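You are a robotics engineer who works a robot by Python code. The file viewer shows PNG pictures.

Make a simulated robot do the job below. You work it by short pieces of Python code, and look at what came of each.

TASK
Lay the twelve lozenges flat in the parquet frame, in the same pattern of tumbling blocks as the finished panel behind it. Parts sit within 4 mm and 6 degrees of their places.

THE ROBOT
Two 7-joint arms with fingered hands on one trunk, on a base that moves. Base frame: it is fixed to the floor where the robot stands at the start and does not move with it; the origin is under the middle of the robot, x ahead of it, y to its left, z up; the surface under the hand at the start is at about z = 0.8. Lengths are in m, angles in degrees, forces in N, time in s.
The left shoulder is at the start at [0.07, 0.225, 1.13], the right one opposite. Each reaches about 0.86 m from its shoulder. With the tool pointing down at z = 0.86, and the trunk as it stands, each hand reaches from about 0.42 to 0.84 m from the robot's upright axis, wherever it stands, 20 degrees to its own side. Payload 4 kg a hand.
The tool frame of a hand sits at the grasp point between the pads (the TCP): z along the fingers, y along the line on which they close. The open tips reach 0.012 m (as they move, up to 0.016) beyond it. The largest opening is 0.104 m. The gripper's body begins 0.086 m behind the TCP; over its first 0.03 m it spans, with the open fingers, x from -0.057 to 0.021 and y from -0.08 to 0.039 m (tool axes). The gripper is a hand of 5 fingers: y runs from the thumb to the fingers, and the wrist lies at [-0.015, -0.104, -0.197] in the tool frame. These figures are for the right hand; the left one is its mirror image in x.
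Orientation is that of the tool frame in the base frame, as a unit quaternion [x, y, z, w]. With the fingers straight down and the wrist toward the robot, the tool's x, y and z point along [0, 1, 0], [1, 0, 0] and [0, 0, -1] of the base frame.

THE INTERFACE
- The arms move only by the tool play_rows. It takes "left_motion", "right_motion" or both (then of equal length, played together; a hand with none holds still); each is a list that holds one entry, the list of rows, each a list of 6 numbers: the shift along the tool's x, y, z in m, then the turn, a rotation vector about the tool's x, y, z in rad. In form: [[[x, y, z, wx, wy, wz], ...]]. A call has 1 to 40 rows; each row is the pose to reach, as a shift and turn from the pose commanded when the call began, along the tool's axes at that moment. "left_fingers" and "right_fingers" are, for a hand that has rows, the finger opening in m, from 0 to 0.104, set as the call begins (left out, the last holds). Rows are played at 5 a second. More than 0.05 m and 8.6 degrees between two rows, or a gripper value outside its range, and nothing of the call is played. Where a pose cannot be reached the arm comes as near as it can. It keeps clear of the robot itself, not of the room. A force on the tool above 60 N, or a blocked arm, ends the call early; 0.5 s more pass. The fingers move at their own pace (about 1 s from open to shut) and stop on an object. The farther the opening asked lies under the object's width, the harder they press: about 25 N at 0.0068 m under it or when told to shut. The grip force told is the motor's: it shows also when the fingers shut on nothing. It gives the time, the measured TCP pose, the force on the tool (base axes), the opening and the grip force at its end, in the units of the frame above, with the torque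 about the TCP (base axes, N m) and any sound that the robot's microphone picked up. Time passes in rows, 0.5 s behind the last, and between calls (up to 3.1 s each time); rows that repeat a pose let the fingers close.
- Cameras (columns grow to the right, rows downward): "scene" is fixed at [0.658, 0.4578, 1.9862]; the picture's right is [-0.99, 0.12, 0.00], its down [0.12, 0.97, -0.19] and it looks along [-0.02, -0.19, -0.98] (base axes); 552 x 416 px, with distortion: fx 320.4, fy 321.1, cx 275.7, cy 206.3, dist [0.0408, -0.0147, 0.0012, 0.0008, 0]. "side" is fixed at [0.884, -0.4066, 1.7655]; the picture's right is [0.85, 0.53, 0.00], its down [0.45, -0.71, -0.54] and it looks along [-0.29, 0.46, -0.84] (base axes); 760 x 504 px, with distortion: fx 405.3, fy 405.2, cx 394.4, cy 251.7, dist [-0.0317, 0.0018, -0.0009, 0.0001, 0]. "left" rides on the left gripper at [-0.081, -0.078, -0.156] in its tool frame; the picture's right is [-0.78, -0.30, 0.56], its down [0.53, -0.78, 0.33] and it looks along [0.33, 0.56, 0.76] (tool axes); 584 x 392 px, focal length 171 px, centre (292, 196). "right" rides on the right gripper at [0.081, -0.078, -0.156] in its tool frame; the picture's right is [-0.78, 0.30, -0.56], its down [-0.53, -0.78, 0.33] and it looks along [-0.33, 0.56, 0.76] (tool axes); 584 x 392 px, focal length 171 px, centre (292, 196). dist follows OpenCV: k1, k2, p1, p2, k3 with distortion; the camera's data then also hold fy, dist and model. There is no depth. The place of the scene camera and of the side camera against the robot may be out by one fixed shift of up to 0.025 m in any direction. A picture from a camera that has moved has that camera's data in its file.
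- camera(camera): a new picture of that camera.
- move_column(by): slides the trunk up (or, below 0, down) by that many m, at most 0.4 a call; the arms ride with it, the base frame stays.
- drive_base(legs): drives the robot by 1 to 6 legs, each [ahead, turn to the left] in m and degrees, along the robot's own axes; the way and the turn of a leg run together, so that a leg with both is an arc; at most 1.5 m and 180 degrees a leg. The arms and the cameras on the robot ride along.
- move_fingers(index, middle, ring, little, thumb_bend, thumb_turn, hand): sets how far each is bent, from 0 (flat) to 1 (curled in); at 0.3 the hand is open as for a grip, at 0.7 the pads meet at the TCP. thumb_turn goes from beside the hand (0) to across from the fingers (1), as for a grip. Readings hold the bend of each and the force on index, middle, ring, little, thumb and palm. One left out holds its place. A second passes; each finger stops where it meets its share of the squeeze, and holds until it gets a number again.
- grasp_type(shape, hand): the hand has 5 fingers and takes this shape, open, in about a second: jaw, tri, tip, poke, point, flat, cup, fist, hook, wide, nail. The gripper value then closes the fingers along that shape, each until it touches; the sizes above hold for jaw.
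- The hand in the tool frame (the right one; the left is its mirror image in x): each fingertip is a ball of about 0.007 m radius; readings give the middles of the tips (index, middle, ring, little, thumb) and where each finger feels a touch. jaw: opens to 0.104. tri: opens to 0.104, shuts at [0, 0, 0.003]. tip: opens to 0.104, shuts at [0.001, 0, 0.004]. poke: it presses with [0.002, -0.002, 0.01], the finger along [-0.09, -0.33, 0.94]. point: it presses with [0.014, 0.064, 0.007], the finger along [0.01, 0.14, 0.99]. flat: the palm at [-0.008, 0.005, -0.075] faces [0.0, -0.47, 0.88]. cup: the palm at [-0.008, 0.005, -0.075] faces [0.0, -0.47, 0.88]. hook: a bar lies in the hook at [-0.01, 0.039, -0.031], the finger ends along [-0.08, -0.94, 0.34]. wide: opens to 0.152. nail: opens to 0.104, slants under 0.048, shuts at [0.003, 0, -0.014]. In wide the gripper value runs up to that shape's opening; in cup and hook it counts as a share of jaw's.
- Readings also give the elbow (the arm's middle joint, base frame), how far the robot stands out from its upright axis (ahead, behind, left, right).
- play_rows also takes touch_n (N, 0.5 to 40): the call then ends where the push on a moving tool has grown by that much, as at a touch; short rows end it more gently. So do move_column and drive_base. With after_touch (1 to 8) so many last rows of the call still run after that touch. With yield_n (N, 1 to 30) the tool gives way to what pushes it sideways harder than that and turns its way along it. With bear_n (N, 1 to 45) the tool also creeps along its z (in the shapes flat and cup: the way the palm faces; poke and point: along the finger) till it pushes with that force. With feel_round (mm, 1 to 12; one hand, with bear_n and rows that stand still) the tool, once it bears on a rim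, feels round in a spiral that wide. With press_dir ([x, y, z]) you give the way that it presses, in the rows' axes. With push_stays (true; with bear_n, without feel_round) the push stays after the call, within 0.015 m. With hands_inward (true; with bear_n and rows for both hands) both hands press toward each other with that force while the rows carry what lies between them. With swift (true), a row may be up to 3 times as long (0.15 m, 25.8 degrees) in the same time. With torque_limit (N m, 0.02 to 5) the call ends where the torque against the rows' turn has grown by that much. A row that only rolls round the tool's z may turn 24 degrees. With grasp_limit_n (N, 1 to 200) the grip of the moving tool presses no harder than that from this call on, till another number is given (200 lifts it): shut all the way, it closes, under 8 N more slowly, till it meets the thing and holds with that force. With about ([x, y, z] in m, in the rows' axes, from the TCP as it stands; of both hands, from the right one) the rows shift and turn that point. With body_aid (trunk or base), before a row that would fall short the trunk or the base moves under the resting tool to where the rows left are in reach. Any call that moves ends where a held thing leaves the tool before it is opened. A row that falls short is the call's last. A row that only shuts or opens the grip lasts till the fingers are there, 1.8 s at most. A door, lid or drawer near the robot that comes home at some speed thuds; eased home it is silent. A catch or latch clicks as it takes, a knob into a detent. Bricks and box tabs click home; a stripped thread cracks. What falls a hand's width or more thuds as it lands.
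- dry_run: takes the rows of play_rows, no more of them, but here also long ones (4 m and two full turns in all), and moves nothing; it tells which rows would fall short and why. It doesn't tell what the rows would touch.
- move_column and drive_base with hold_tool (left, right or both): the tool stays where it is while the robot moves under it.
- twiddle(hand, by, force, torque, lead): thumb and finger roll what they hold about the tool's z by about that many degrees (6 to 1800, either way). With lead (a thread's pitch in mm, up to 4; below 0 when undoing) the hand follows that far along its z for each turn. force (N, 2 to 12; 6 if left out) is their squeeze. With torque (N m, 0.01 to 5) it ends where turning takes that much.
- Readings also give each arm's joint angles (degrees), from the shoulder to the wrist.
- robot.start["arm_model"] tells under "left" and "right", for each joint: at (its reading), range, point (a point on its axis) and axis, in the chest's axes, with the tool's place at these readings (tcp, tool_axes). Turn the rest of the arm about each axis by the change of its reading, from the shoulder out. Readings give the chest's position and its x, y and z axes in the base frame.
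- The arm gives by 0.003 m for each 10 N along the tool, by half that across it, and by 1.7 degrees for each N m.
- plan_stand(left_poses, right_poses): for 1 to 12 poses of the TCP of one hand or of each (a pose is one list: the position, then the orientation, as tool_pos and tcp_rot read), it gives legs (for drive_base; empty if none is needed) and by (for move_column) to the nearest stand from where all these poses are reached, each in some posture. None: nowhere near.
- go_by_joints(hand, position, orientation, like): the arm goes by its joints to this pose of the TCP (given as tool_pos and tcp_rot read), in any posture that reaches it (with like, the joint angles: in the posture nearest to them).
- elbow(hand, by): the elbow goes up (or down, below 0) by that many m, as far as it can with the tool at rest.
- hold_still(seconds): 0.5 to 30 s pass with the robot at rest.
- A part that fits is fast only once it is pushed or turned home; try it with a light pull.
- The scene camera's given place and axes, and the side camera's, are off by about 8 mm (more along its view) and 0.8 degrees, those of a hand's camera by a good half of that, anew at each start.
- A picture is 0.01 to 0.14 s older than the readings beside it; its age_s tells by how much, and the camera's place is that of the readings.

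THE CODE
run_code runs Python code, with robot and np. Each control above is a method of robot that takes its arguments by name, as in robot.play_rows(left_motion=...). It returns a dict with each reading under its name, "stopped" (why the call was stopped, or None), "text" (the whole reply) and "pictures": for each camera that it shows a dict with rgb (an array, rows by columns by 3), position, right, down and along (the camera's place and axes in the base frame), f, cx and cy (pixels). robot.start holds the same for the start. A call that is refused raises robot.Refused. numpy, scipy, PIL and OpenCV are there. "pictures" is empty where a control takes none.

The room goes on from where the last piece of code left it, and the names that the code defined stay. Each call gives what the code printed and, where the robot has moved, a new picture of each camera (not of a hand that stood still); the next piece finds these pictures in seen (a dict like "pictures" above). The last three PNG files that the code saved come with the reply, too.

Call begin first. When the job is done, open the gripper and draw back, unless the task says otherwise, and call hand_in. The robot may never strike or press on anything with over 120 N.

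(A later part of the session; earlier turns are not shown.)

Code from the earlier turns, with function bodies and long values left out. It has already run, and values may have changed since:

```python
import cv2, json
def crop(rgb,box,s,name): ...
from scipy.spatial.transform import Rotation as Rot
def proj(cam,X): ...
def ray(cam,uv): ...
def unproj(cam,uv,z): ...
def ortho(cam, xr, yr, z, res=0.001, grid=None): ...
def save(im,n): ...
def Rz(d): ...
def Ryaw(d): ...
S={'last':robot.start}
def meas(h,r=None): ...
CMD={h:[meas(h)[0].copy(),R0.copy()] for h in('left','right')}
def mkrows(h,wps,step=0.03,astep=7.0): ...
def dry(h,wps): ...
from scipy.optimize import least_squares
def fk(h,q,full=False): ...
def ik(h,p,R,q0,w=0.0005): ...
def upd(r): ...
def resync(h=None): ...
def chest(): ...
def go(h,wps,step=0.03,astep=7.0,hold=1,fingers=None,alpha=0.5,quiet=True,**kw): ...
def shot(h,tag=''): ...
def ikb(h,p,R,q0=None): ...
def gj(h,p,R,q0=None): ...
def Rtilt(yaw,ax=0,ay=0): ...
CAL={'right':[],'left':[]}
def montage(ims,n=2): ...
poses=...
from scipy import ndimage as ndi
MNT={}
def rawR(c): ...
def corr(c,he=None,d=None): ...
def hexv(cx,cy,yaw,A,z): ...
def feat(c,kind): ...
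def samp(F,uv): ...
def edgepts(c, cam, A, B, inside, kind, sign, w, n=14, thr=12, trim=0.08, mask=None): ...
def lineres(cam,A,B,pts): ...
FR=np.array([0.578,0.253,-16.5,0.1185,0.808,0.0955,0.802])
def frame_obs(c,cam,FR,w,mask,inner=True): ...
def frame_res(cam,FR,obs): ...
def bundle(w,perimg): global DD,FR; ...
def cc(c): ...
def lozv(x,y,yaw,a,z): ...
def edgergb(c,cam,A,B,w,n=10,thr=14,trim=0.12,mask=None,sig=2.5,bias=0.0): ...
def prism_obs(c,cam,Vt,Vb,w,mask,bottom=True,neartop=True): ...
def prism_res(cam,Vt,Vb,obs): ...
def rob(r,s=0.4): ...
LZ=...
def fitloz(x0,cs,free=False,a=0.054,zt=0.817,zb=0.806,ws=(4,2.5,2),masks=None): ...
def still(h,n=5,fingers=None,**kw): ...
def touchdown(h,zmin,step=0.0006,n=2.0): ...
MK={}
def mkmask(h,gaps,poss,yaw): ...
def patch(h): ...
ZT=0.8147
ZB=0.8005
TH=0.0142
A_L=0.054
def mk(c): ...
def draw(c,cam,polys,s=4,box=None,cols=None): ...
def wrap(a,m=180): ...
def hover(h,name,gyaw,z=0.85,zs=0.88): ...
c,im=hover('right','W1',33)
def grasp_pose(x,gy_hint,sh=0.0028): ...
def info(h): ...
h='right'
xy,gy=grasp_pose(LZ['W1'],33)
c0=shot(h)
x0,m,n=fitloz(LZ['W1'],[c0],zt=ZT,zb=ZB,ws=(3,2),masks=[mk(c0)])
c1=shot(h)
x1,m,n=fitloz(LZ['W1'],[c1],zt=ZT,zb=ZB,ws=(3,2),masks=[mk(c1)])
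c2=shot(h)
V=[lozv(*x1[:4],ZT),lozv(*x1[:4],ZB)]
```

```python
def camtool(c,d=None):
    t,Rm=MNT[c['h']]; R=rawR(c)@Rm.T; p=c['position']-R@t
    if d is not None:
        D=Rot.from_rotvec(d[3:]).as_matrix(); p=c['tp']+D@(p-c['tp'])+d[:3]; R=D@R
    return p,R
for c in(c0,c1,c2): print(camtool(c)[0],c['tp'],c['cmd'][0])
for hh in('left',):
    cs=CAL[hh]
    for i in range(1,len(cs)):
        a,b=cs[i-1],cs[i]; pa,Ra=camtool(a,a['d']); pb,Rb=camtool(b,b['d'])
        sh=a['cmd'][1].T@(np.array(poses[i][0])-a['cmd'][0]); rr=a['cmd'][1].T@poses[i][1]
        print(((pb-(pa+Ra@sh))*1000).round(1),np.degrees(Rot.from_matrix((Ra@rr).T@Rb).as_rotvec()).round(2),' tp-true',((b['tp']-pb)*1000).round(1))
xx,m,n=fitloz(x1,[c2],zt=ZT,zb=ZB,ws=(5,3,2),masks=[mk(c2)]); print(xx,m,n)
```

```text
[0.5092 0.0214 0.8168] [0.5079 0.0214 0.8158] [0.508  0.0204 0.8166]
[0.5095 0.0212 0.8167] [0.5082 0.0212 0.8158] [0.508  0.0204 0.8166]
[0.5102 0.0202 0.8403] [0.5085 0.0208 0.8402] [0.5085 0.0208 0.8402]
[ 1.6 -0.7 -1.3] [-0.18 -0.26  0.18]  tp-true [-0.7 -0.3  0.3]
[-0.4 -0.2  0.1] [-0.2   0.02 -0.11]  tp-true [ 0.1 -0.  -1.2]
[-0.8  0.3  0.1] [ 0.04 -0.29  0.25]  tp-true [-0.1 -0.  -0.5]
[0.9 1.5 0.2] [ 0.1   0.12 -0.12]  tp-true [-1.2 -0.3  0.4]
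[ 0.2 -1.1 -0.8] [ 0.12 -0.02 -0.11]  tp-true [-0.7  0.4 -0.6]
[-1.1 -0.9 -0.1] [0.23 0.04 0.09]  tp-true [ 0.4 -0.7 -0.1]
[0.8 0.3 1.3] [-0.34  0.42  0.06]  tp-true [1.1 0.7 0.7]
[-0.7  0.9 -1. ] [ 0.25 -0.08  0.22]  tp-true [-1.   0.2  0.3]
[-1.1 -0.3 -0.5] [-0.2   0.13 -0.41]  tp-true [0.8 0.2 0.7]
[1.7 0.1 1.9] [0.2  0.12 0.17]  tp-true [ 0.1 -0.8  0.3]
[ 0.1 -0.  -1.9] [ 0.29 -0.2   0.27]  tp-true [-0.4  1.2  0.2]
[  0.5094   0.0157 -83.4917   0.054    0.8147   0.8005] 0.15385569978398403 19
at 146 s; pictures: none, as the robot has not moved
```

```python
def refine(c,inner=True,mask=None,ws=(4,2.5)):
    d=np.zeros(6); mask=mk(c) if mask is None else mask
    for w in ws:
        ob=frame_obs(c,corr(c,d=d),FR,w,mask,inner)
        if not ob: break
        f=lambda y: np.r_[rob(frame_res(corr(c,d=y),FR,ob),0.3),y/np.array([.0005]*3+[.0015]*3)]
        s=least_squares(f,d,x_scale=0.001); d=s.x
    c['d']=d; r=frame_res(corr(c,d=d),FR,ob); c['q']=(round(float(np.median(abs(r))),2),len(r))
    return camtool(c,d)
h='right'
go(h,[([0.51,0.02,0.88],Ryaw(33)),([0.60,0.22,0.88],Ryaw(43)),([0.60,0.22,0.85],Ryaw(43))],fingers=0.047,hold=2,alpha=0)
base=CMD[h][0].copy(); out=[]
for d in([0,0,0],[0,0,0],[0.5,0,0],[1,0,0],[1,0.5,0],[1,1,0],[1,1,-1],[1,1,-3],[1,1,-6],[1,1,-10],[1,1,-15],[1,1,-20],[1,1,-10],[0,0,0]):
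    go(h,[(base+np.array(d)/1000,Ryaw(43))],hold=2,alpha=0,step=0.004)
    c=shot(h); p,R=refine(c)
    print(d,((p-base)*1000-d).round(2),np.degrees(Rot.from_matrix(R@Ryaw(43).T).as_rotvec()).round(2),c['q'],'cam',((camtool(c)[0]-p)*1000).round(1),'tp',((c['tp']-p)*1000).round(1))
```

```text
[0, 0, 0] [ 1.37 -3.03 -0.2 ] [ 0.26  0.05 -0.  ] (0.05, 107) cam [0.3 0.8 0.3] tp [-0.6  0.8  0.4]
[0, 0, 0] [ 1.39 -3.02 -0.14] [ 0.26  0.04 -0.  ] (0.05, 107) cam [0.4 0.9 0.3] tp [-0.5  0.8  0.4]
[0.5, 0, 0] [ 1.15 -1.81 -0.33] [ 0.25  0.09 -0.01] (0.05, 108) cam [ 0.3  0.3 -0.7] tp [ 0.5  1.1 -0.5]
[1, 0, 0] [ 0.65 -1.9  -0.38] [0.26 0.09 0.  ] (0.06, 108) cam [ 0.4  0.3 -0.7] tp [ 0.5  1.1 -0.4]
[1, 0.5, 0] [ 0.81 -1.16 -0.49] [ 0.26  0.02 -0.02] (0.06, 108) cam [ 0.6  0.8 -0.2] tp [-0.4 -0.1 -0.1]
[1, 1, 0] [ 0.85 -1.58  0.29] [0.24 0.09 0.01] (0.06, 108) cam [ 0.4 -0.  -0.8] tp [-0.9 -0.4  0.2]
[1, 1, -1] [ 0.27 -1.23 -0.24] [0.2  0.02 0.  ] (0.05, 107) cam [0.5 0.9 1.1] tp [-0.2 -0.3  0. ]
[1, 1, -3] [ 0.54 -1.1  -0.04] [ 0.3   0.11 -0.01] (0.07, 108) cam [-0.5 -0.  -0.6] tp [-0.3  0.   0.7]
[1, 1, -6] [ 0.51 -0.87  0.83] [ 0.27 -0.03 -0.02] (0.04, 108) cam [ 0.  -0.1  0.1] tp [ 0.1 -0.5  0.2]
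[1, 1, -10] [ 0.44 -1.57  0.24] [ 0.26  0.03 -0.02] (0.06, 108) cam [ 0.2  0.1 -0. ] tp [-0.  -0.3  0.4]
[1, 1, -15] [ 0.45 -1.14 -0.02] [0.23 0.12 0.01] (0.05, 108) cam [-0.1  0.3 -0.6] tp [-0.  -0.9  0.1]
[1, 1, -20] [ 0.59 -0.81  0.27] [ 0.24  0.01 -0.01] (0.06, 107) cam [0.5 1.1 0.4] tp [-0.1  0.  -0.1]
[1, 1, -10] [ 0.73 -1.05 -0.13] [ 0.29  0.07 -0.02] (0.05, 107) cam [ 0.7 -0.1 -0.6] tp [-0.4  0.2 -0.5]
[0, 0, 0] [ 1.01 -1.54  0.12] [ 0.26  0.07 -0.  ] (0.07, 108) cam [ 0.6  0.7 -0.1] tp [0.7 0.3 0.8]
at 160 s; pictures: scene, right, side
```

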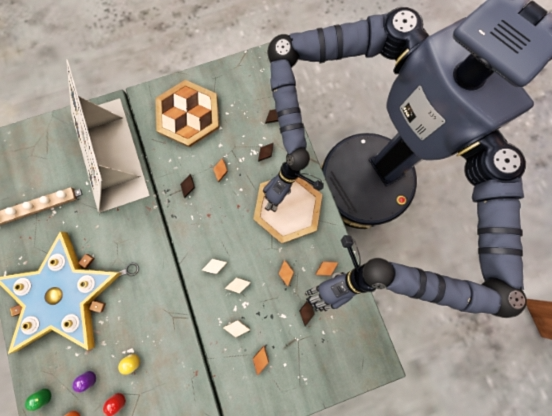

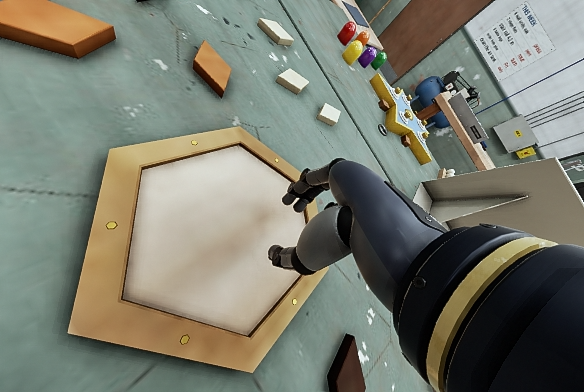

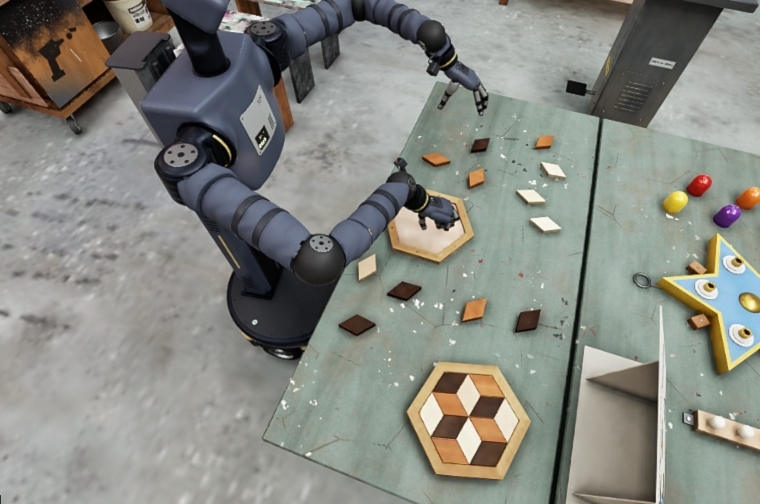

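```python
def fuse(c,a=0.6):
    h=c['h']; p,R=camtool(c,c.get('d'))
    if 'd' not in c: p=0.65*p+0.35*c['tp']
    CMD[h]=[CMD[h][0]+a*(p-CMD[h][0]),CMD[h][1]@Rot.from_rotvec(a*Rot.from_matrix(CMD[h][1].T@R).as_rotvec()).as_matrix()]
LZ['W1']=xx[:3]
c,im=hover('right','W1',36,z=0.84); fuse(c)
xy,gy=grasp_pose(LZ['W1'],33); print(xy,gy)
go(h,[(np.r_[xy,0.83],Ryaw(gy)),(np.r_[xy,0.8143],Ryaw(gy))],step=0.006,hold=2,quiet=False,alpha=0)
c0=shot(h); x0,m,n=fitloz(LZ['W1'],[c0],zt=ZT,zb=ZB,ws=(3,2),masks=[mk(c0)]); print(x0,m,n,camtool(c0)[0])
still(h,8,0.0,grasp_limit_n=6); info(h)
c1=shot(h); x1,m,n=fitloz(LZ['W1'],[c1],zt=ZT,zb=ZB,ws=(3,2),masks=[mk(c1)]); print(x1,m,n)
go(h,[(np.r_[xy,0.8195],Ryaw(gy))],step=0.002,hold=2,quiet=False,alpha=0); info(h)
c2=shot(h)
upd(robot.hold_still(seconds=5)); info(h); c3=shot(h)
V=[lozv(*x1[:4],ZT),lozv(*x1[:4],ZB)]
save(np.hstack([draw(k,cc(c1),V,s=5,box=(235,170,345,290)) for k in(c1,c2,c3)]),'a.png')
```

```text
right pos [0.5096 0.0147 0.8405] err mm [ 0.2 -1.   0.5] deg [0.26 0.25 0.  ] F [0.6, -0.1, -0.6] gap 0.0603 q [83.1, 61.5, -113.6, 137.1, 26.9, -62.1, 81.7]
W1 was [  0.5094   0.0157 -83.4917] now [  0.5087   0.0147 -83.1203] 0.12910331225797483 20
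[0.507  0.0169] 36.87974533411935
right pos [0.5059 0.0179 0.8154] err mm [-1.1  1.   1.1] deg [-0.1   0.05  0.11] F [0.7, 0.3, -0.4] gap 0.0603 q [78.9, 59.9, -114.3, 134.9, 21.7, -61.0, 83.3]
[  0.5099   0.0144 -82.8018   0.054    0.8147   0.8005] 0.1972453575490899 26 [0.5071 0.0179 0.8159]
right p [0.5059, 0.0179, 0.8155] F [0.6, 0.6, -0.2] gap 0.0421 grip 5.8 ff [2.7, 3.4, 0.0, 0.1, 6.3, 0.1] 
   tips [[8.6, 27.9, 3.8], [-9.3, 28.4, 4.5], [-0.4, -30.6, 3.3]] touch [[0.0083, 0.0226, 0.0037], [-0.0087, 0.0222, 0.0037], None, None, [-0.0007, -0.025, 0.0036]]
[  0.5096   0.0146 -84.1733   0.054    0.8147   0.8005] 0.10874274077907631 13
right pos [0.5065 0.0178 0.8207] err mm [-0.5  0.9  1.2] deg [-0.1   0.05  0.11] F [0.2, -0.2, -1.7] gap 0.0421 q [79.4, 60.1, -114.0, 135.5, 22.5, -61.5, 83.0]
right p [0.5065, 0.0178, 0.8207] F [0.2, -0.2, -1.7] gap 0.0421 grip 5.6 ff [2.7, 3.3, 0.0, 0.0, 6.1, 0.0] 
   tips [[8.6, 27.9, 3.8], [-9.3, 28.4, 4.5], [-0.4, -30.6, 3.3]] touch [[0.008, 0.0231, 0.0037], [-0.0093, 0.0226, 0.0044], None, None, [-0.0002, -0.0249, 0.0031]]
right p [0.5065, 0.0178, 0.8205] F [-0.6, 0.2, -0.8] gap 0.0415 grip 5.5 ff [2.7, 3.3, 0.0, 0.0, 5.9, 0.1] 
   tips [[9.2, 26.9, 3.9], [-9.1, 27.3, 3.5], [0.8, -30.2, 2.2]] touch [[0.0091, 0.0218, 0.0038], [-0.0086, 0.0213, 0.0036], None, None, [0.0001, -0.0244, 0.0028]]
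at 173 s; pictures: scene, right, side, a.png
```

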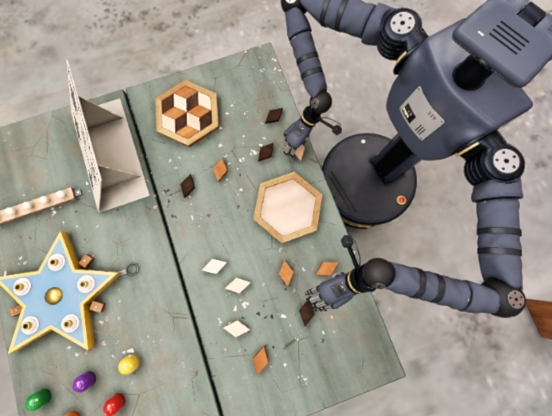

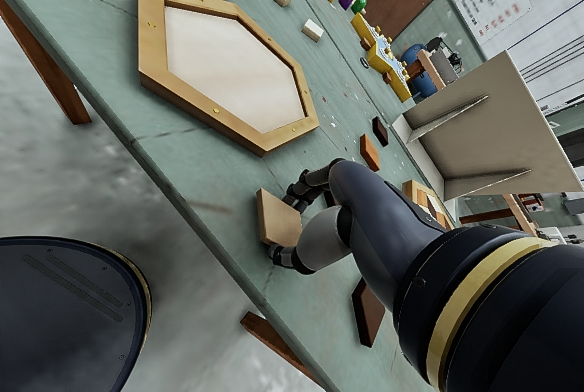

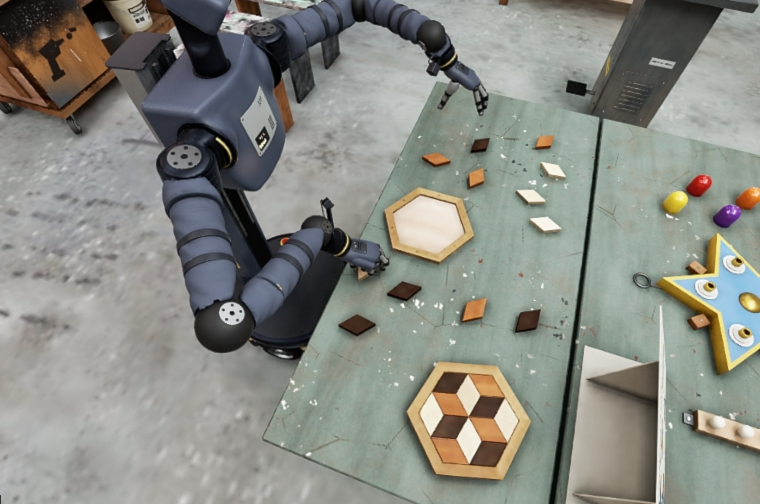

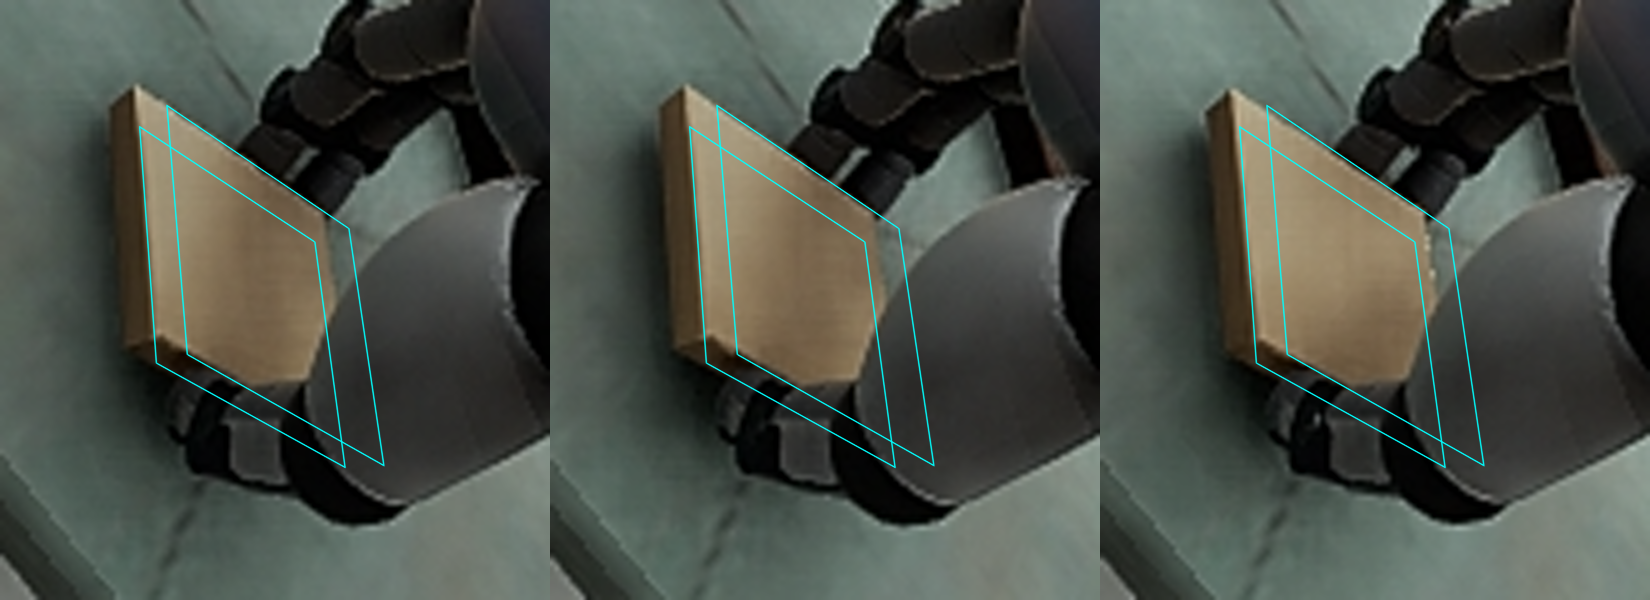

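```python
V0=[lozv(*x0[:4],ZT),lozv(*x0[:4],ZB)]
save(np.hstack([draw(k,cc(c0),V0,s=6,box=(235,170,325,290)) for k in(c0,c1,c3)]),'a.png')
save(im,'b.png')
print(S['last']['text'])
```

```text
time_s: 173.4
left_tool_pos: [0.5013, 0.5205, 0.9989]
left_tcp_rot: [0.553, 0.833, -0.003, -0.001]
left_wrist_force: [-0.1, -0.7, 0.1]
left_mean force: [-0.01, -0.05, 0.02]
left_torque: [0.01, 0.02, 0.0]
left_finger_gap: 0.1039
left_grip_force: 0.0
left_shape: jaw
left_bend: [0.3, 0.3, 0.3, 0.3, 0.3, 0.97]
left_finger forces: [0.0, 0.0, 0.1, 0.0, 0.0, 0.0]
left_fingertips: [[-0.0056, 0.0575, 0.002], [0.0105, 0.0602, 0.0045], [0.028, 0.0592, 0.0003], [0.0429, 0.0569, -0.0191], [-0.0001, -0.0589, 0.0016]]
left_joint angles: [87.6, 60.6, -81.4, 104.1, 64.4, -70.3, 47.0]
left_elbow: [0.1051, 0.587, 1.1616]
right_tool_pos: [0.5065, 0.0178, 0.8205]
right_tcp_rot: [0.448, 0.894, 0.001, 0.0]
right_wrist_force: [-0.6, 0.2, -0.8]
right_mean force: [-0.06, -0.01, -0.41]
right_torque: [-0.01, -0.01, -0.01]
right_finger_gap: 0.0415
right_grip_force: 5.5
right_shape: tri
right_bend: [0.54, 0.54, 1.0, 1.0, 0.53, 1.0]
right_finger forces: [2.7, 3.3, 0.0, 0.0, 5.9, 0.1]
right_fingertips: [[0.0092, 0.0269, 0.0039], [-0.0091, 0.0273, 0.0035], [-0.0266, -0.0054, -0.0652], [-0.0374, -0.006, -0.0713], [0.0008, -0.0302, 0.0022]]
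right_touch: [[0.0091, 0.0218, 0.0038], [-0.0086, 0.0213, 0.0036], -, -, [0.0001, -0.0244, 0.0028]]
right_joint angles: [79.4, 60.1, -114.0, 135.5, 22.5, -61.4, 83.0]
right_elbow: [0.4809, -0.3429, 1.124]
trunk travel left (down, up): [-0.665, 0.275]
robot x, y, heading: [0.0681, 0.0293, 22.6]
stands out: [0.667, 0.27, 0.574, 0.572]
chest position: [0.0649, 0.0271, 1.1649]
chest axes: [[0.9248, 0.3805, -0.0002], [-0.3805, 0.9248, 0.0], [0.0002, 0.0001, 1.0]]
at 173 s; pictures: a.png, b.png
```

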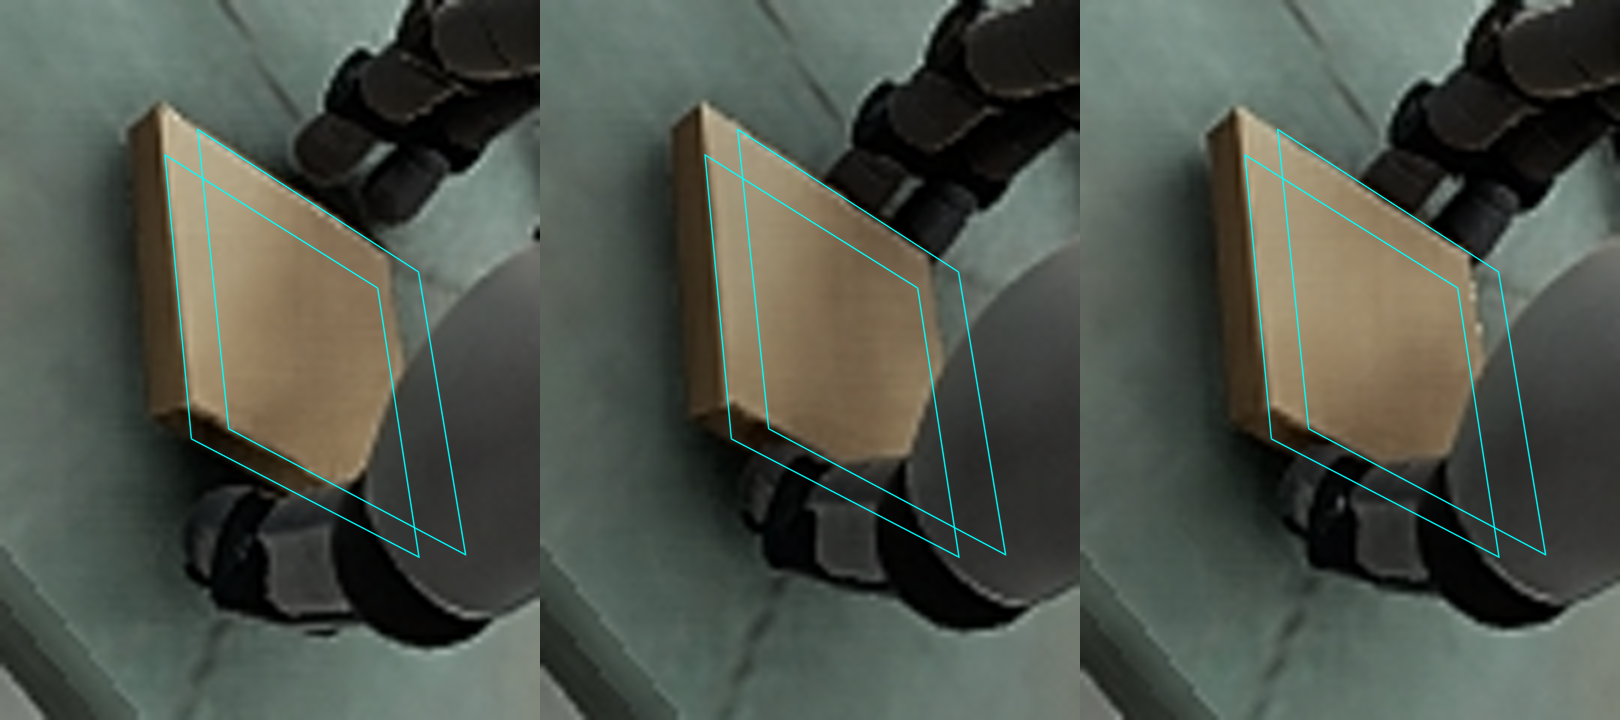

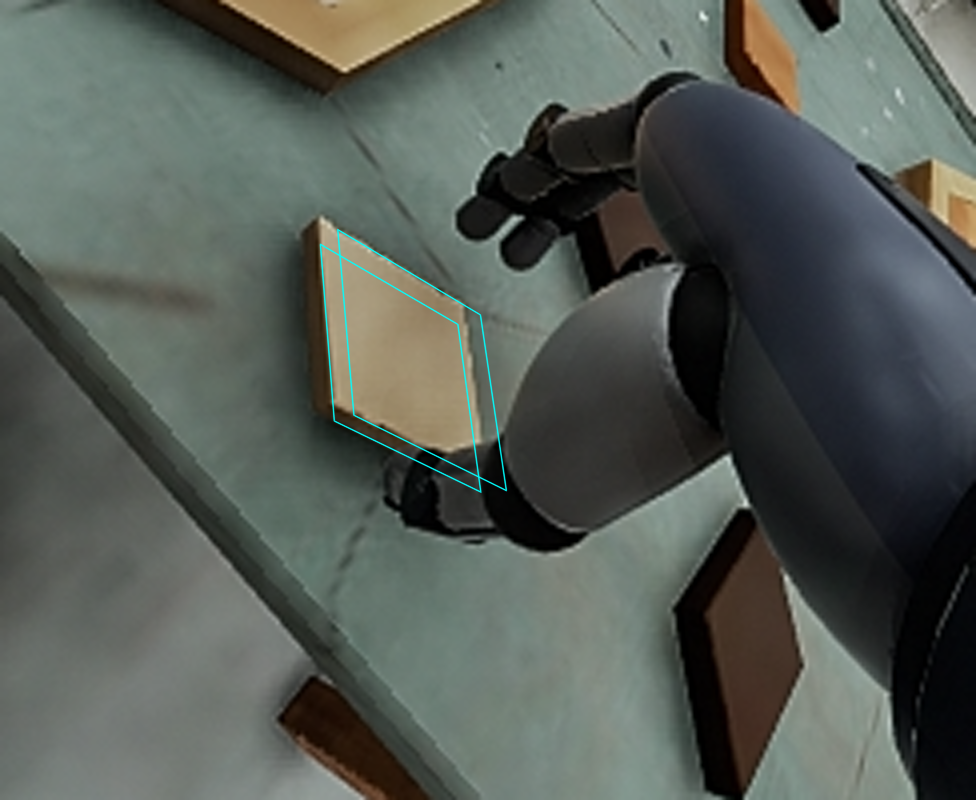

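```python
def grads(c):
    if 'gx' not in c:
        F=np.sqrt(c['rgb'].astype(np.float32)+10)*20
        c['gx']=np.stack([ndi.gaussian_filter(F[...,j],0.9,order=(0,1)) for j in range(3)],-1)
        c['gy']=np.stack([ndi.gaussian_filter(F[...,j],0.9,order=(1,0)) for j in range(3)],-1)
    return c['gx'],c['gy']
def visedges(cam,Vt,Vb,bottom=True):
    E=[]; ctr=Vt.mean(0)
    for k in range(4):
        A,B=Vt[k],Vt[(k+1)%4]; nrm=np.cross(B-A,Vt[k]-Vb[k]); nrm/=np.linalg.norm(nrm)
        if nrm@(A-ctr)<0: nrm=-nrm
        E.append((A,B))
        if bottom and (cam['position']-A)@nrm>0: E.append((Vb[k],Vb[(k+1)%4]))
    return E
def search(c,cam,x,zt,zb,mask,rng=0.012,arng=8,st=0.001,ast=2,bottom=True):
    gx,gy=grads(c); best=(-1,None); H,W=gx.shape[:2]
    g=np.arange(-rng,rng+1e-6,st); D=np.stack(np.meshgrid(g,g,[0.],indexing='ij'),-1).reshape(-1,3)
    t=np.linspace(0.06,0.94,14)[:,None]
    for da in np.arange(-arng,arng+1e-6,ast):
        sc=np.zeros(len(D))
        for A,B in visedges(cam,lozv(x[0],x[1],x[2]+da,A_L,zt),lozv(x[0],x[1],x[2]+da,A_L,zb),bottom):
            a,b=proj(cam,np.array([A,B])); e=(b-a)/np.linalg.norm(b-a)
            uv=proj(cam,(A+(B-A)*t)[None]+D[:,None]).astype(np.float32)
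            G=cv2.remap(gx,uv[...,0],uv[...,1],cv2.INTER_LINEAR)*(-e[1])+cv2.remap(gy,uv[...,0],uv[...,1],cv2.INTER_LINEAR)*e[0]
            ok=np.ones(uv.shape[:2]) if mask is None else 1-cv2.remap(mask.astype(np.float32),uv[...,0],uv[...,1],cv2.INTER_LINEAR)
            sc+=np.sqrt(np.linalg.norm((G*ok[...,None]).sum(1),axis=1)/14+1e-9)
        i=np.argmax(sc)
        if sc[i]>best[0]: best=(sc[i],np.array([x[0]+D[i,0],x[1]+D[i,1],x[2]+da]))
    return best[1]
def locate(c,x,rng=0.012,arng=8,zt=None,zb=None):
    zt=zt or ZT; zb=zb or ZB
    m=mk(c); x=search(c,cc(c),x,zt,zb,m,rng,arng)
    return fitloz(x,[c],zt=zt,zb=zb,ws=(2,2),masks=[m])
def hover(h,name,gyaw,z=0.85,zs=0.88,rng=0.012):
    x=LZ[name]; p0,Rc=CMD[h]
    far=np.linalg.norm(p0[:2]-x[:2])>0.03
    up=[(np.r_[p0[:2],max(p0[2],zs)],Rc)] if p0[2]<zs-0.005 and far else []
    go(h,up+([([x[0],x[1],max(zs,z)],Ryaw(gyaw))] if far else [])+[([x[0],x[1],z],Ryaw(gyaw))],fingers=0.062,hold=2,quiet=False)
    c=shot(h,name); xx,m,n=locate(c,x,rng)
    print(name,'was',np.array(x),'now',xx[:3],round(m,2),n); LZ[name]=xx[:3]; fuse(c)
    return c,draw(c,cc(c),[lozv(*xx[:4],ZT),lozv(*xx[:4],ZB)],box=(215,165,345,295) if h=='right' else (239,165,369,295),s=4)
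p=CMD[h][0].copy(); p[2]=0.8143
go(h,[(p,CMD[h][1])],step=0.002,hold=2,alpha=0); still(h,4,0.062)
p[2]=0.84; go(h,[(p,CMD[h][1])],step=0.01,alpha=0)
c,im=hover('right','W1',36,z=0.84); save(im,'a.png')
```

```text
right pos [0.5092 0.0162 0.8398] err mm [ 0.5  1.5 -0.2] deg [ 0.1   0.2  -0.25] F [-0.6, -0.4, -0.3] gap 0.0628 q [81.2, 61.5, -112.7, 136.8, 25.5, -62.2, 81.5]
W1 was [  0.5087   0.0147 -83.1203] now [  0.5032   0.0208 -82.9423] 0.09 29
at 178 s; pictures: scene, right, side, a.png
```

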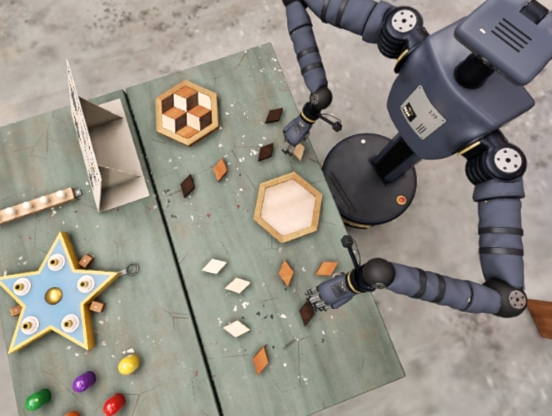

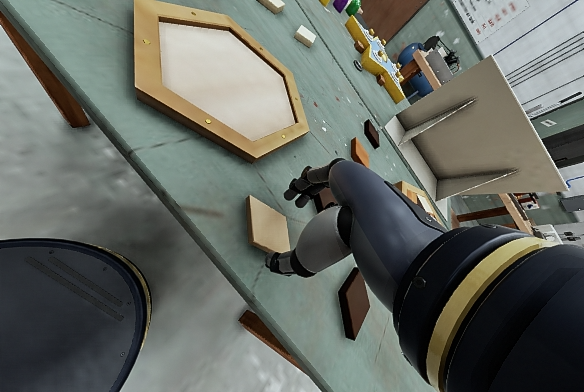

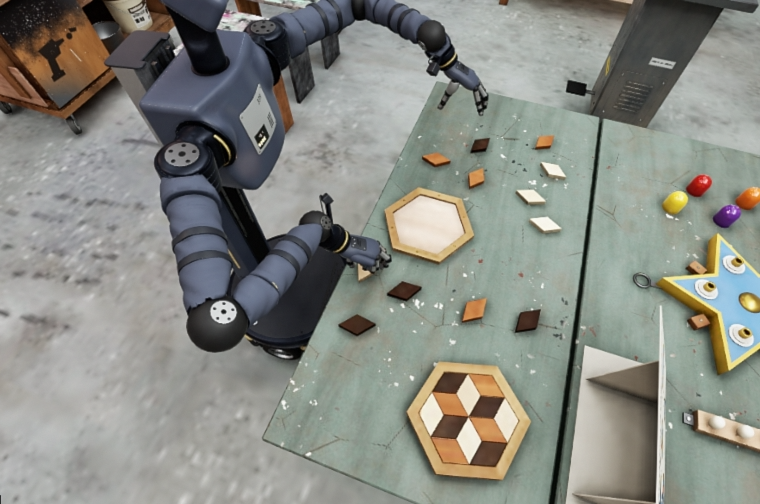

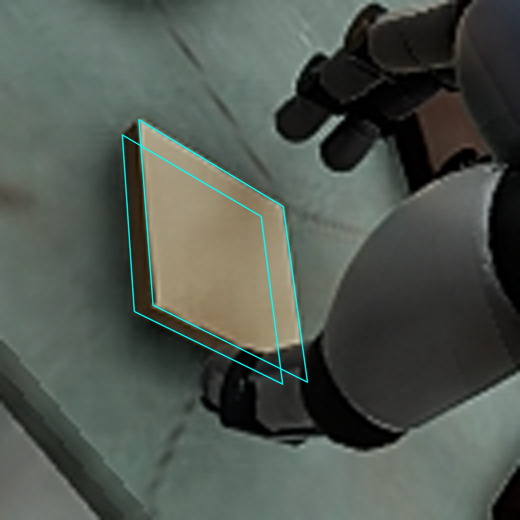

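```python
def descend(h,name,gy_hint,zg=0.8143,sh=0.002):
    xy,gy=grasp_pose(LZ[name],gy_hint,sh)
    go(h,[(np.r_[xy,0.83],Ryaw(gy)),(np.r_[xy,zg+0.002],Ryaw(gy))],step=0.006,hold=1,alpha=0)
    c=shot(h); fuse(c,0.7)
    x,m,n=locate(c,LZ[name],0.003,2); LZ[name]=0.5*(x[:3]+LZ[name]); xy,gy=grasp_pose(LZ[name],gy_hint,sh)
    go(h,[(np.r_[xy,zg],Ryaw(gy))],step=0.002,hold=2,alpha=0)
    c=shot(h); print('at',camtool(c)[0],c['tp'],'want',xy,zg)
    return c
c0=descend(h,'W1',36)
still(h,8,0.0,grasp_limit_n=6); info(h)
c1=shot(h); x1,m,n=locate(c1,LZ['W1'],0.004,4); print(x1,m,n)
p=CMD[h][0].copy(); p[2]+=0.005
go(h,[(p,CMD[h][1])],step=0.002,hold=2,quiet=False,alpha=0); info(h)
cs=[shot(h)]
for i in range(3):
    upd(robot.hold_still(seconds=5)); info(h); cs.append(shot(h))
V=[lozv(*x1[:4],ZT),lozv(*x1[:4],ZB)]
save(np.hstack([draw(k,cc(c1),V,s=5,box=(245,175,320,280)) for k in [c1]+cs]),'a.png')
```

```text
at [0.503  0.0205 0.8138] [0.503 0.021 0.814] want [0.502  0.0212] 0.8143
right p [0.503, 0.0213, 0.8139] F [0.4, -0.6, -0.3] gap 0.0417 grip 5.0 ff [2.9, 3.2, 0.0, 0.0, 6.1, 0.0] 
   tips [[9.0, 25.8, 3.8], [-9.1, 25.8, 4.4], [0.3, -32.1, 2.9]] touch [[0.0089, 0.0213, 0.004], [-0.0093, 0.0212, 0.0039], None, None, [-0.0002, -0.0259, 0.0025]]
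[  0.5032   0.0178 -82.7322   0.054    0.8147   0.8005] 0.07136184022583886 16
right pos [0.5022 0.0213 0.821 ] err mm [0.2 0.1 1.7] deg [0.1  0.21 0.38] F [-0.2, 1.1, -1.2] gap 0.0417 q [77.1, 59.1, -112.9, 135.2, 21.2, -62.5, 83.6]
right p [0.5022, 0.0213, 0.821] F [-0.2, 1.1, -1.2] gap 0.0417 grip 6.0 ff [2.9, 3.2, 0.0, 0.0, 6.1, 0.0] 
   tips [[9.0, 25.8, 3.8], [-9.1, 25.8, 4.4], [0.9, -31.8, 3.2]] touch [[0.0091, 0.0211, 0.0041], [-0.0087, 0.0214, 0.0045], None, None, [0.0001, -0.0263, 0.0031]]
right p [0.5021, 0.0213, 0.8209] F [-0.3, -0.3, 0.5] gap 0.0417 grip 6.2 ff [2.9, 3.1, 0.0, 0.1, 6.1, 0.0] 
   tips [[9.0, 25.8, 3.8], [-9.1, 25.8, 4.4], [0.9, -31.8, 3.2]] touch [[0.0087, 0.0206, 0.0041], [-0.0094, 0.0213, 0.0037], None, None, [0.0012, -0.0253, 0.003]]
right p [0.5021, 0.0213, 0.8209] F [0.5, -0.7, -0.2] gap 0.0417 grip 6.3 ff [2.9, 3.2, 0.1, 0.1, 6.1, 0.0] 
   tips [[9.0, 25.8, 3.8], [-9.1, 25.8, 4.4], [0.9, -31.8, 3.2]] touch [[0.0099, 0.0207, 0.0037], [-0.0091, 0.0213, 0.0036], None, None, [0.0015, -0.026, 0.0035]]
right p [0.5021, 0.0213, 0.8209] F [-0.8, 0.1, -0.6] gap 0.0417 grip 5.7 ff [2.9, 3.2, 0.1, 0.0, 6.1, 0.0] 
   tips [[9.0, 25.8, 3.8], [-9.1, 25.8, 4.4], [0.9, -31.8, 3.2]] touch [[0.0093, 0.0214, 0.0036], [-0.0095, 0.0206, 0.0046], None, None, [0.0008, -0.0261, 0.0032]]
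at 199 s; pictures: scene, right, side, a.png
```

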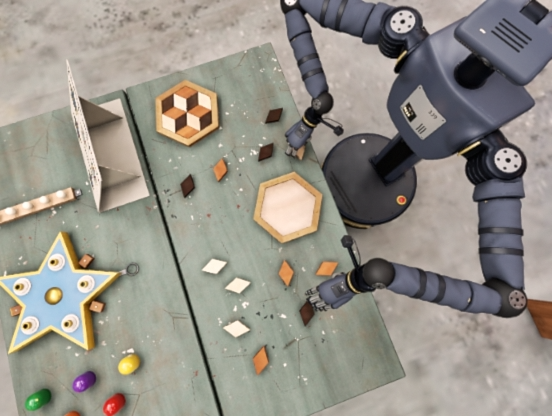

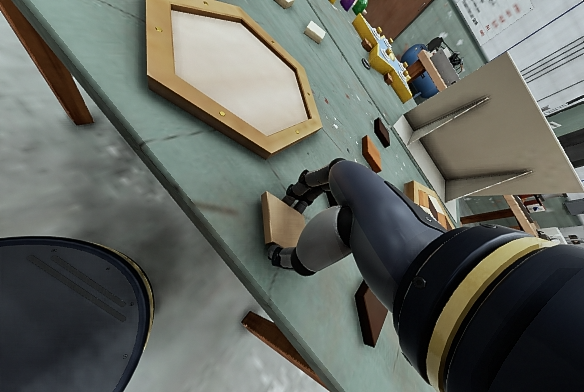

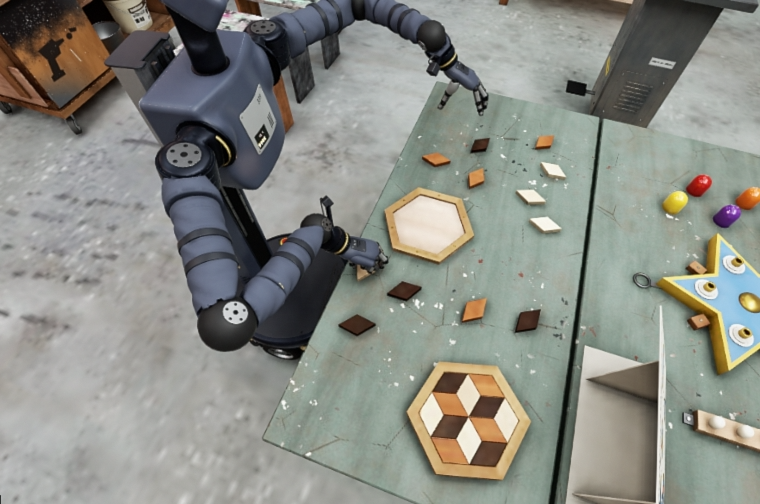

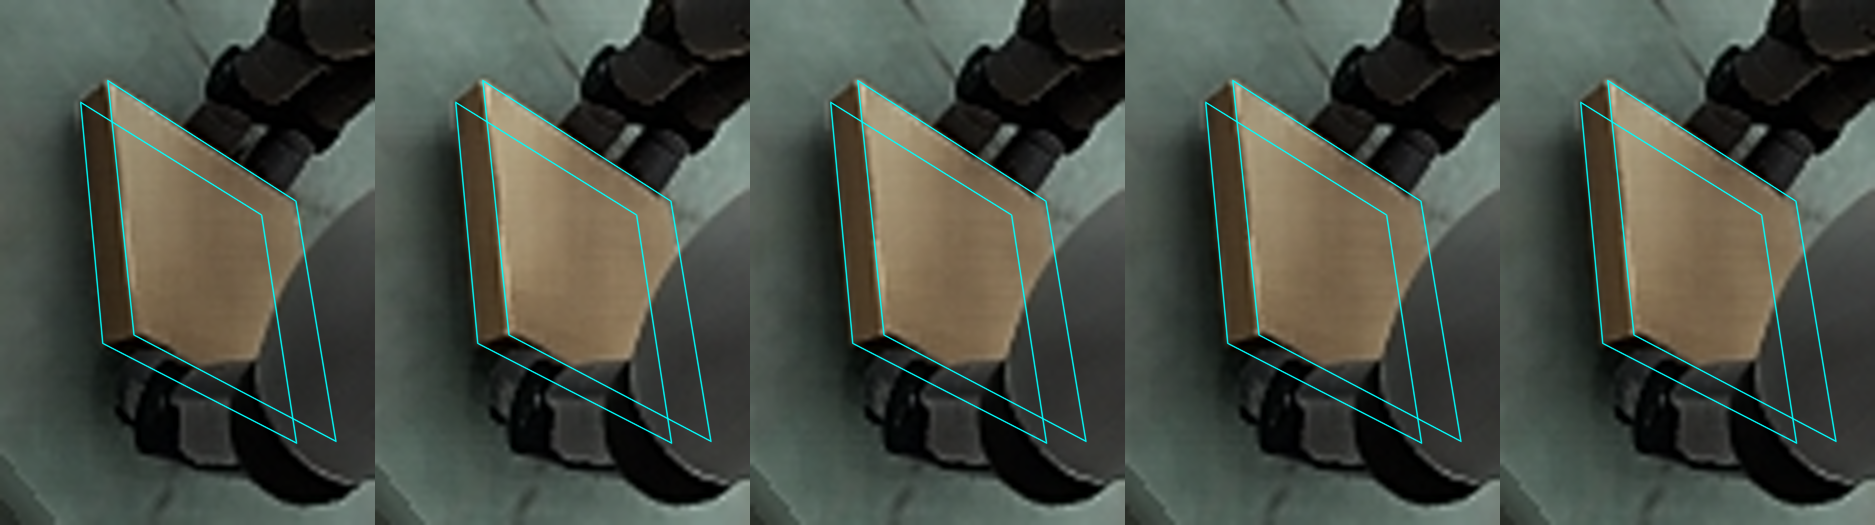

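```python
HELD={}
def ctool(c):
    return camtool(c,c.get('d'))
def sethold(h,c,x):
    # piece pose in the tool frame; z from both readings
    p,R=ctool(c); dz=0.35*(c['tp'][2]-p[2]) if 'd' not in c else 0
    HELD[h]=dict(p=R.T@(np.array([x[0],x[1],ZT])-p),R=R.T@Rz(x[2]))
def held_world(c):
    p,R=ctool(c); H=HELD[c['h']]; Rw=R@H['R']
    return p+R@H['p'],Rw
def prism(pw,Rw,a=None):
    L=lozv(0,0,0,a or A_L,0); Vt=pw+L@Rw.T
    return Vt,Vt-TH*Rw[:,2]
def refit_held(c,sig=(.002,.002,.0003,.01,.01,.03),commit=True):
    cam=cc(c); pw,Rw=held_world(c); d=np.zeros(6); m=mk(c)
    mod=lambda d: prism(pw+d[:3],Rot.from_rotvec(d[3:]).as_matrix()@Rw)
    for w in(2.5,2):
        ob=prism_obs(c,cam,*mod(d),w,m)
        s=least_squares(lambda y: np.r_[rob(prism_res(cam,*mod(y),ob),0.35),y/np.array(sig)],d,x_scale=0.001); d=s.x
    r=prism_res(cam,*mod(d),ob)
    pw=pw+d[:3]; Rw=Rot.from_rotvec(d[3:]).as_matrix()@Rw
    if commit:
        p,R=ctool(c); HELD[c['h']]=dict(p=R.T@(pw-p),R=R.T@Rw)
    return pw,Rw,d,(round(float(np.median(abs(r))),2),len(r))
def yawof(Rw): return np.degrees(np.arctan2(Rw[1,0],Rw[0,0]))
def tiltof(Rw): return np.degrees(Rw[:2,2]).round(1)
def tool_for(h,pw,yaw):
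    H=HELD[h]; Rc=CMD[h][1]; cur=yawof(Rc@H['R']); yaw=cur+wrap(yaw-cur)
    ty=np.degrees(np.arctan2(Rc[1,1],Rc[0,1])); R=Ryaw(ty+yaw-cur)
    return np.asarray(pw)-R@H['p'],R
def servo(h,pw,yaw,tol=0.0004,atol=0.3,n=5,inner=True,verbose=True,step=0.004):
    pw=np.asarray(pw,float)
    for i in range(n):
        p,R=tool_for(h,pw,yaw); go(h,[(p,R)],step=step,astep=3,hold=2,alpha=0)
        c=shot(h); refine(c,inner); q,Rw,d,qq=refit_held(c)
        e=q-pw; ea=wrap(yawof(Rw)-yaw)
        if verbose: print(' err',(e*1000).round(2),round(ea,2),'tilt',tiltof(Rw),'refit',(d[:3]*1000).round(2),qq,'frame',c['q'],'Fz',S['last'][h+'_wrist_force'][2])
        if np.linalg.norm(e[:2])<tol and abs(ea)<atol and abs(e[2])<0.0008: break
        fuse(c,0.8)
    return c,q,Rw
ZF=FR[6]; ZP=ZF+TH
sethold(h,c1,x1); print(HELD[h])
p=CMD[h][0].copy(); p[2]=0.86
go(h,[(p,CMD[h][1])],step=0.008)
tp,tR=tool_for(h,[FR[0],FR[1],0.86],103)
go(h,[(tp,tR)],step=0.02,quiet=False)
c,q,Rw=servo(h,[FR[0],FR[1],ZP+0.011],103)
im1=draw(c,cc(c),prism(q,Rw),s=5,box=(235,170,345,290))
still(h,4,0.058); info(h)
c2=shot(h); refine(c2); x2,m,n=locate(c2,[q[0],q[1],103],0.005,6,ZP,ZF)
print('landed - held',(x2[:2]-q[:2])*1000,wrap(x2[2]-yawof(Rw)),m,n)
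im2=draw(c2,cc(c2),[lozv(*x2[:4],ZP),lozv(*x2[:4],ZF)],s=5,box=(235,170,345,290))
save(np.hstack([im1,im2]),'a.png')
```

```text
{'p': array([-0.0024, -0.0017, -0.0011]), 'R': array([[-0.8702, -0.4928,  0.0013],
       [-0.4928,  0.8702, -0.003 ],
       [ 0.0003, -0.0033, -1.    ]])}
right pos [0.5669 0.2427 0.8585] err mm [-2.4  0.5 -0.4] deg [ 0.09  0.21 -0.19] F [0.6, -0.3, 0.7] gap 0.0417 q [86.2, 22.2, -105.2, 100.7, 46.3, -59.3, 74.7]
 err [ 0.61 -0.33  0.77] 0.11 tilt [ 0.4 -0.3] refit [-0.16  0.03 -0.05] (0.15, 20) frame (0.07, 87) Fz -0.4
 err [ 0.7  -1.14  0.28] -0.19 tilt [ 0.4 -0.3] refit [-0.02 -0.09  0.  ] (0.1, 18) frame (0.06, 86) Fz -0.4
 err [-0.02  0.33 -0.28] -0.44 tilt [ 0.1 -0.3] refit [-0.25  0.03  0.01] (0.11, 20) frame (0.05, 86) Fz -0.4
 err [-0.22  0.01 -0.05] 0.25 tilt [ 0.5 -0.3] refit [ 0.16 -0.06  0.01] (0.12, 18) frame (0.06, 86) Fz -1.1
right p [0.57, 0.2418, 0.8339] F [-0.2, 0.6, 0.3] gap 0.0581 grip 0.1 ff [0.1, 0.0, 0.1, 0.1, 0.0, 0.1] 
   tips [[9.1, 35.5, 3.3], [-9.6, 35.3, 3.9], [0.1, -37.5, 2.7]] touch None
landed - held [1.4697 0.8815] -0.9995370671018122 0.12292669523559828 38
at 210 s; pictures: scene, right, side, a.png
```

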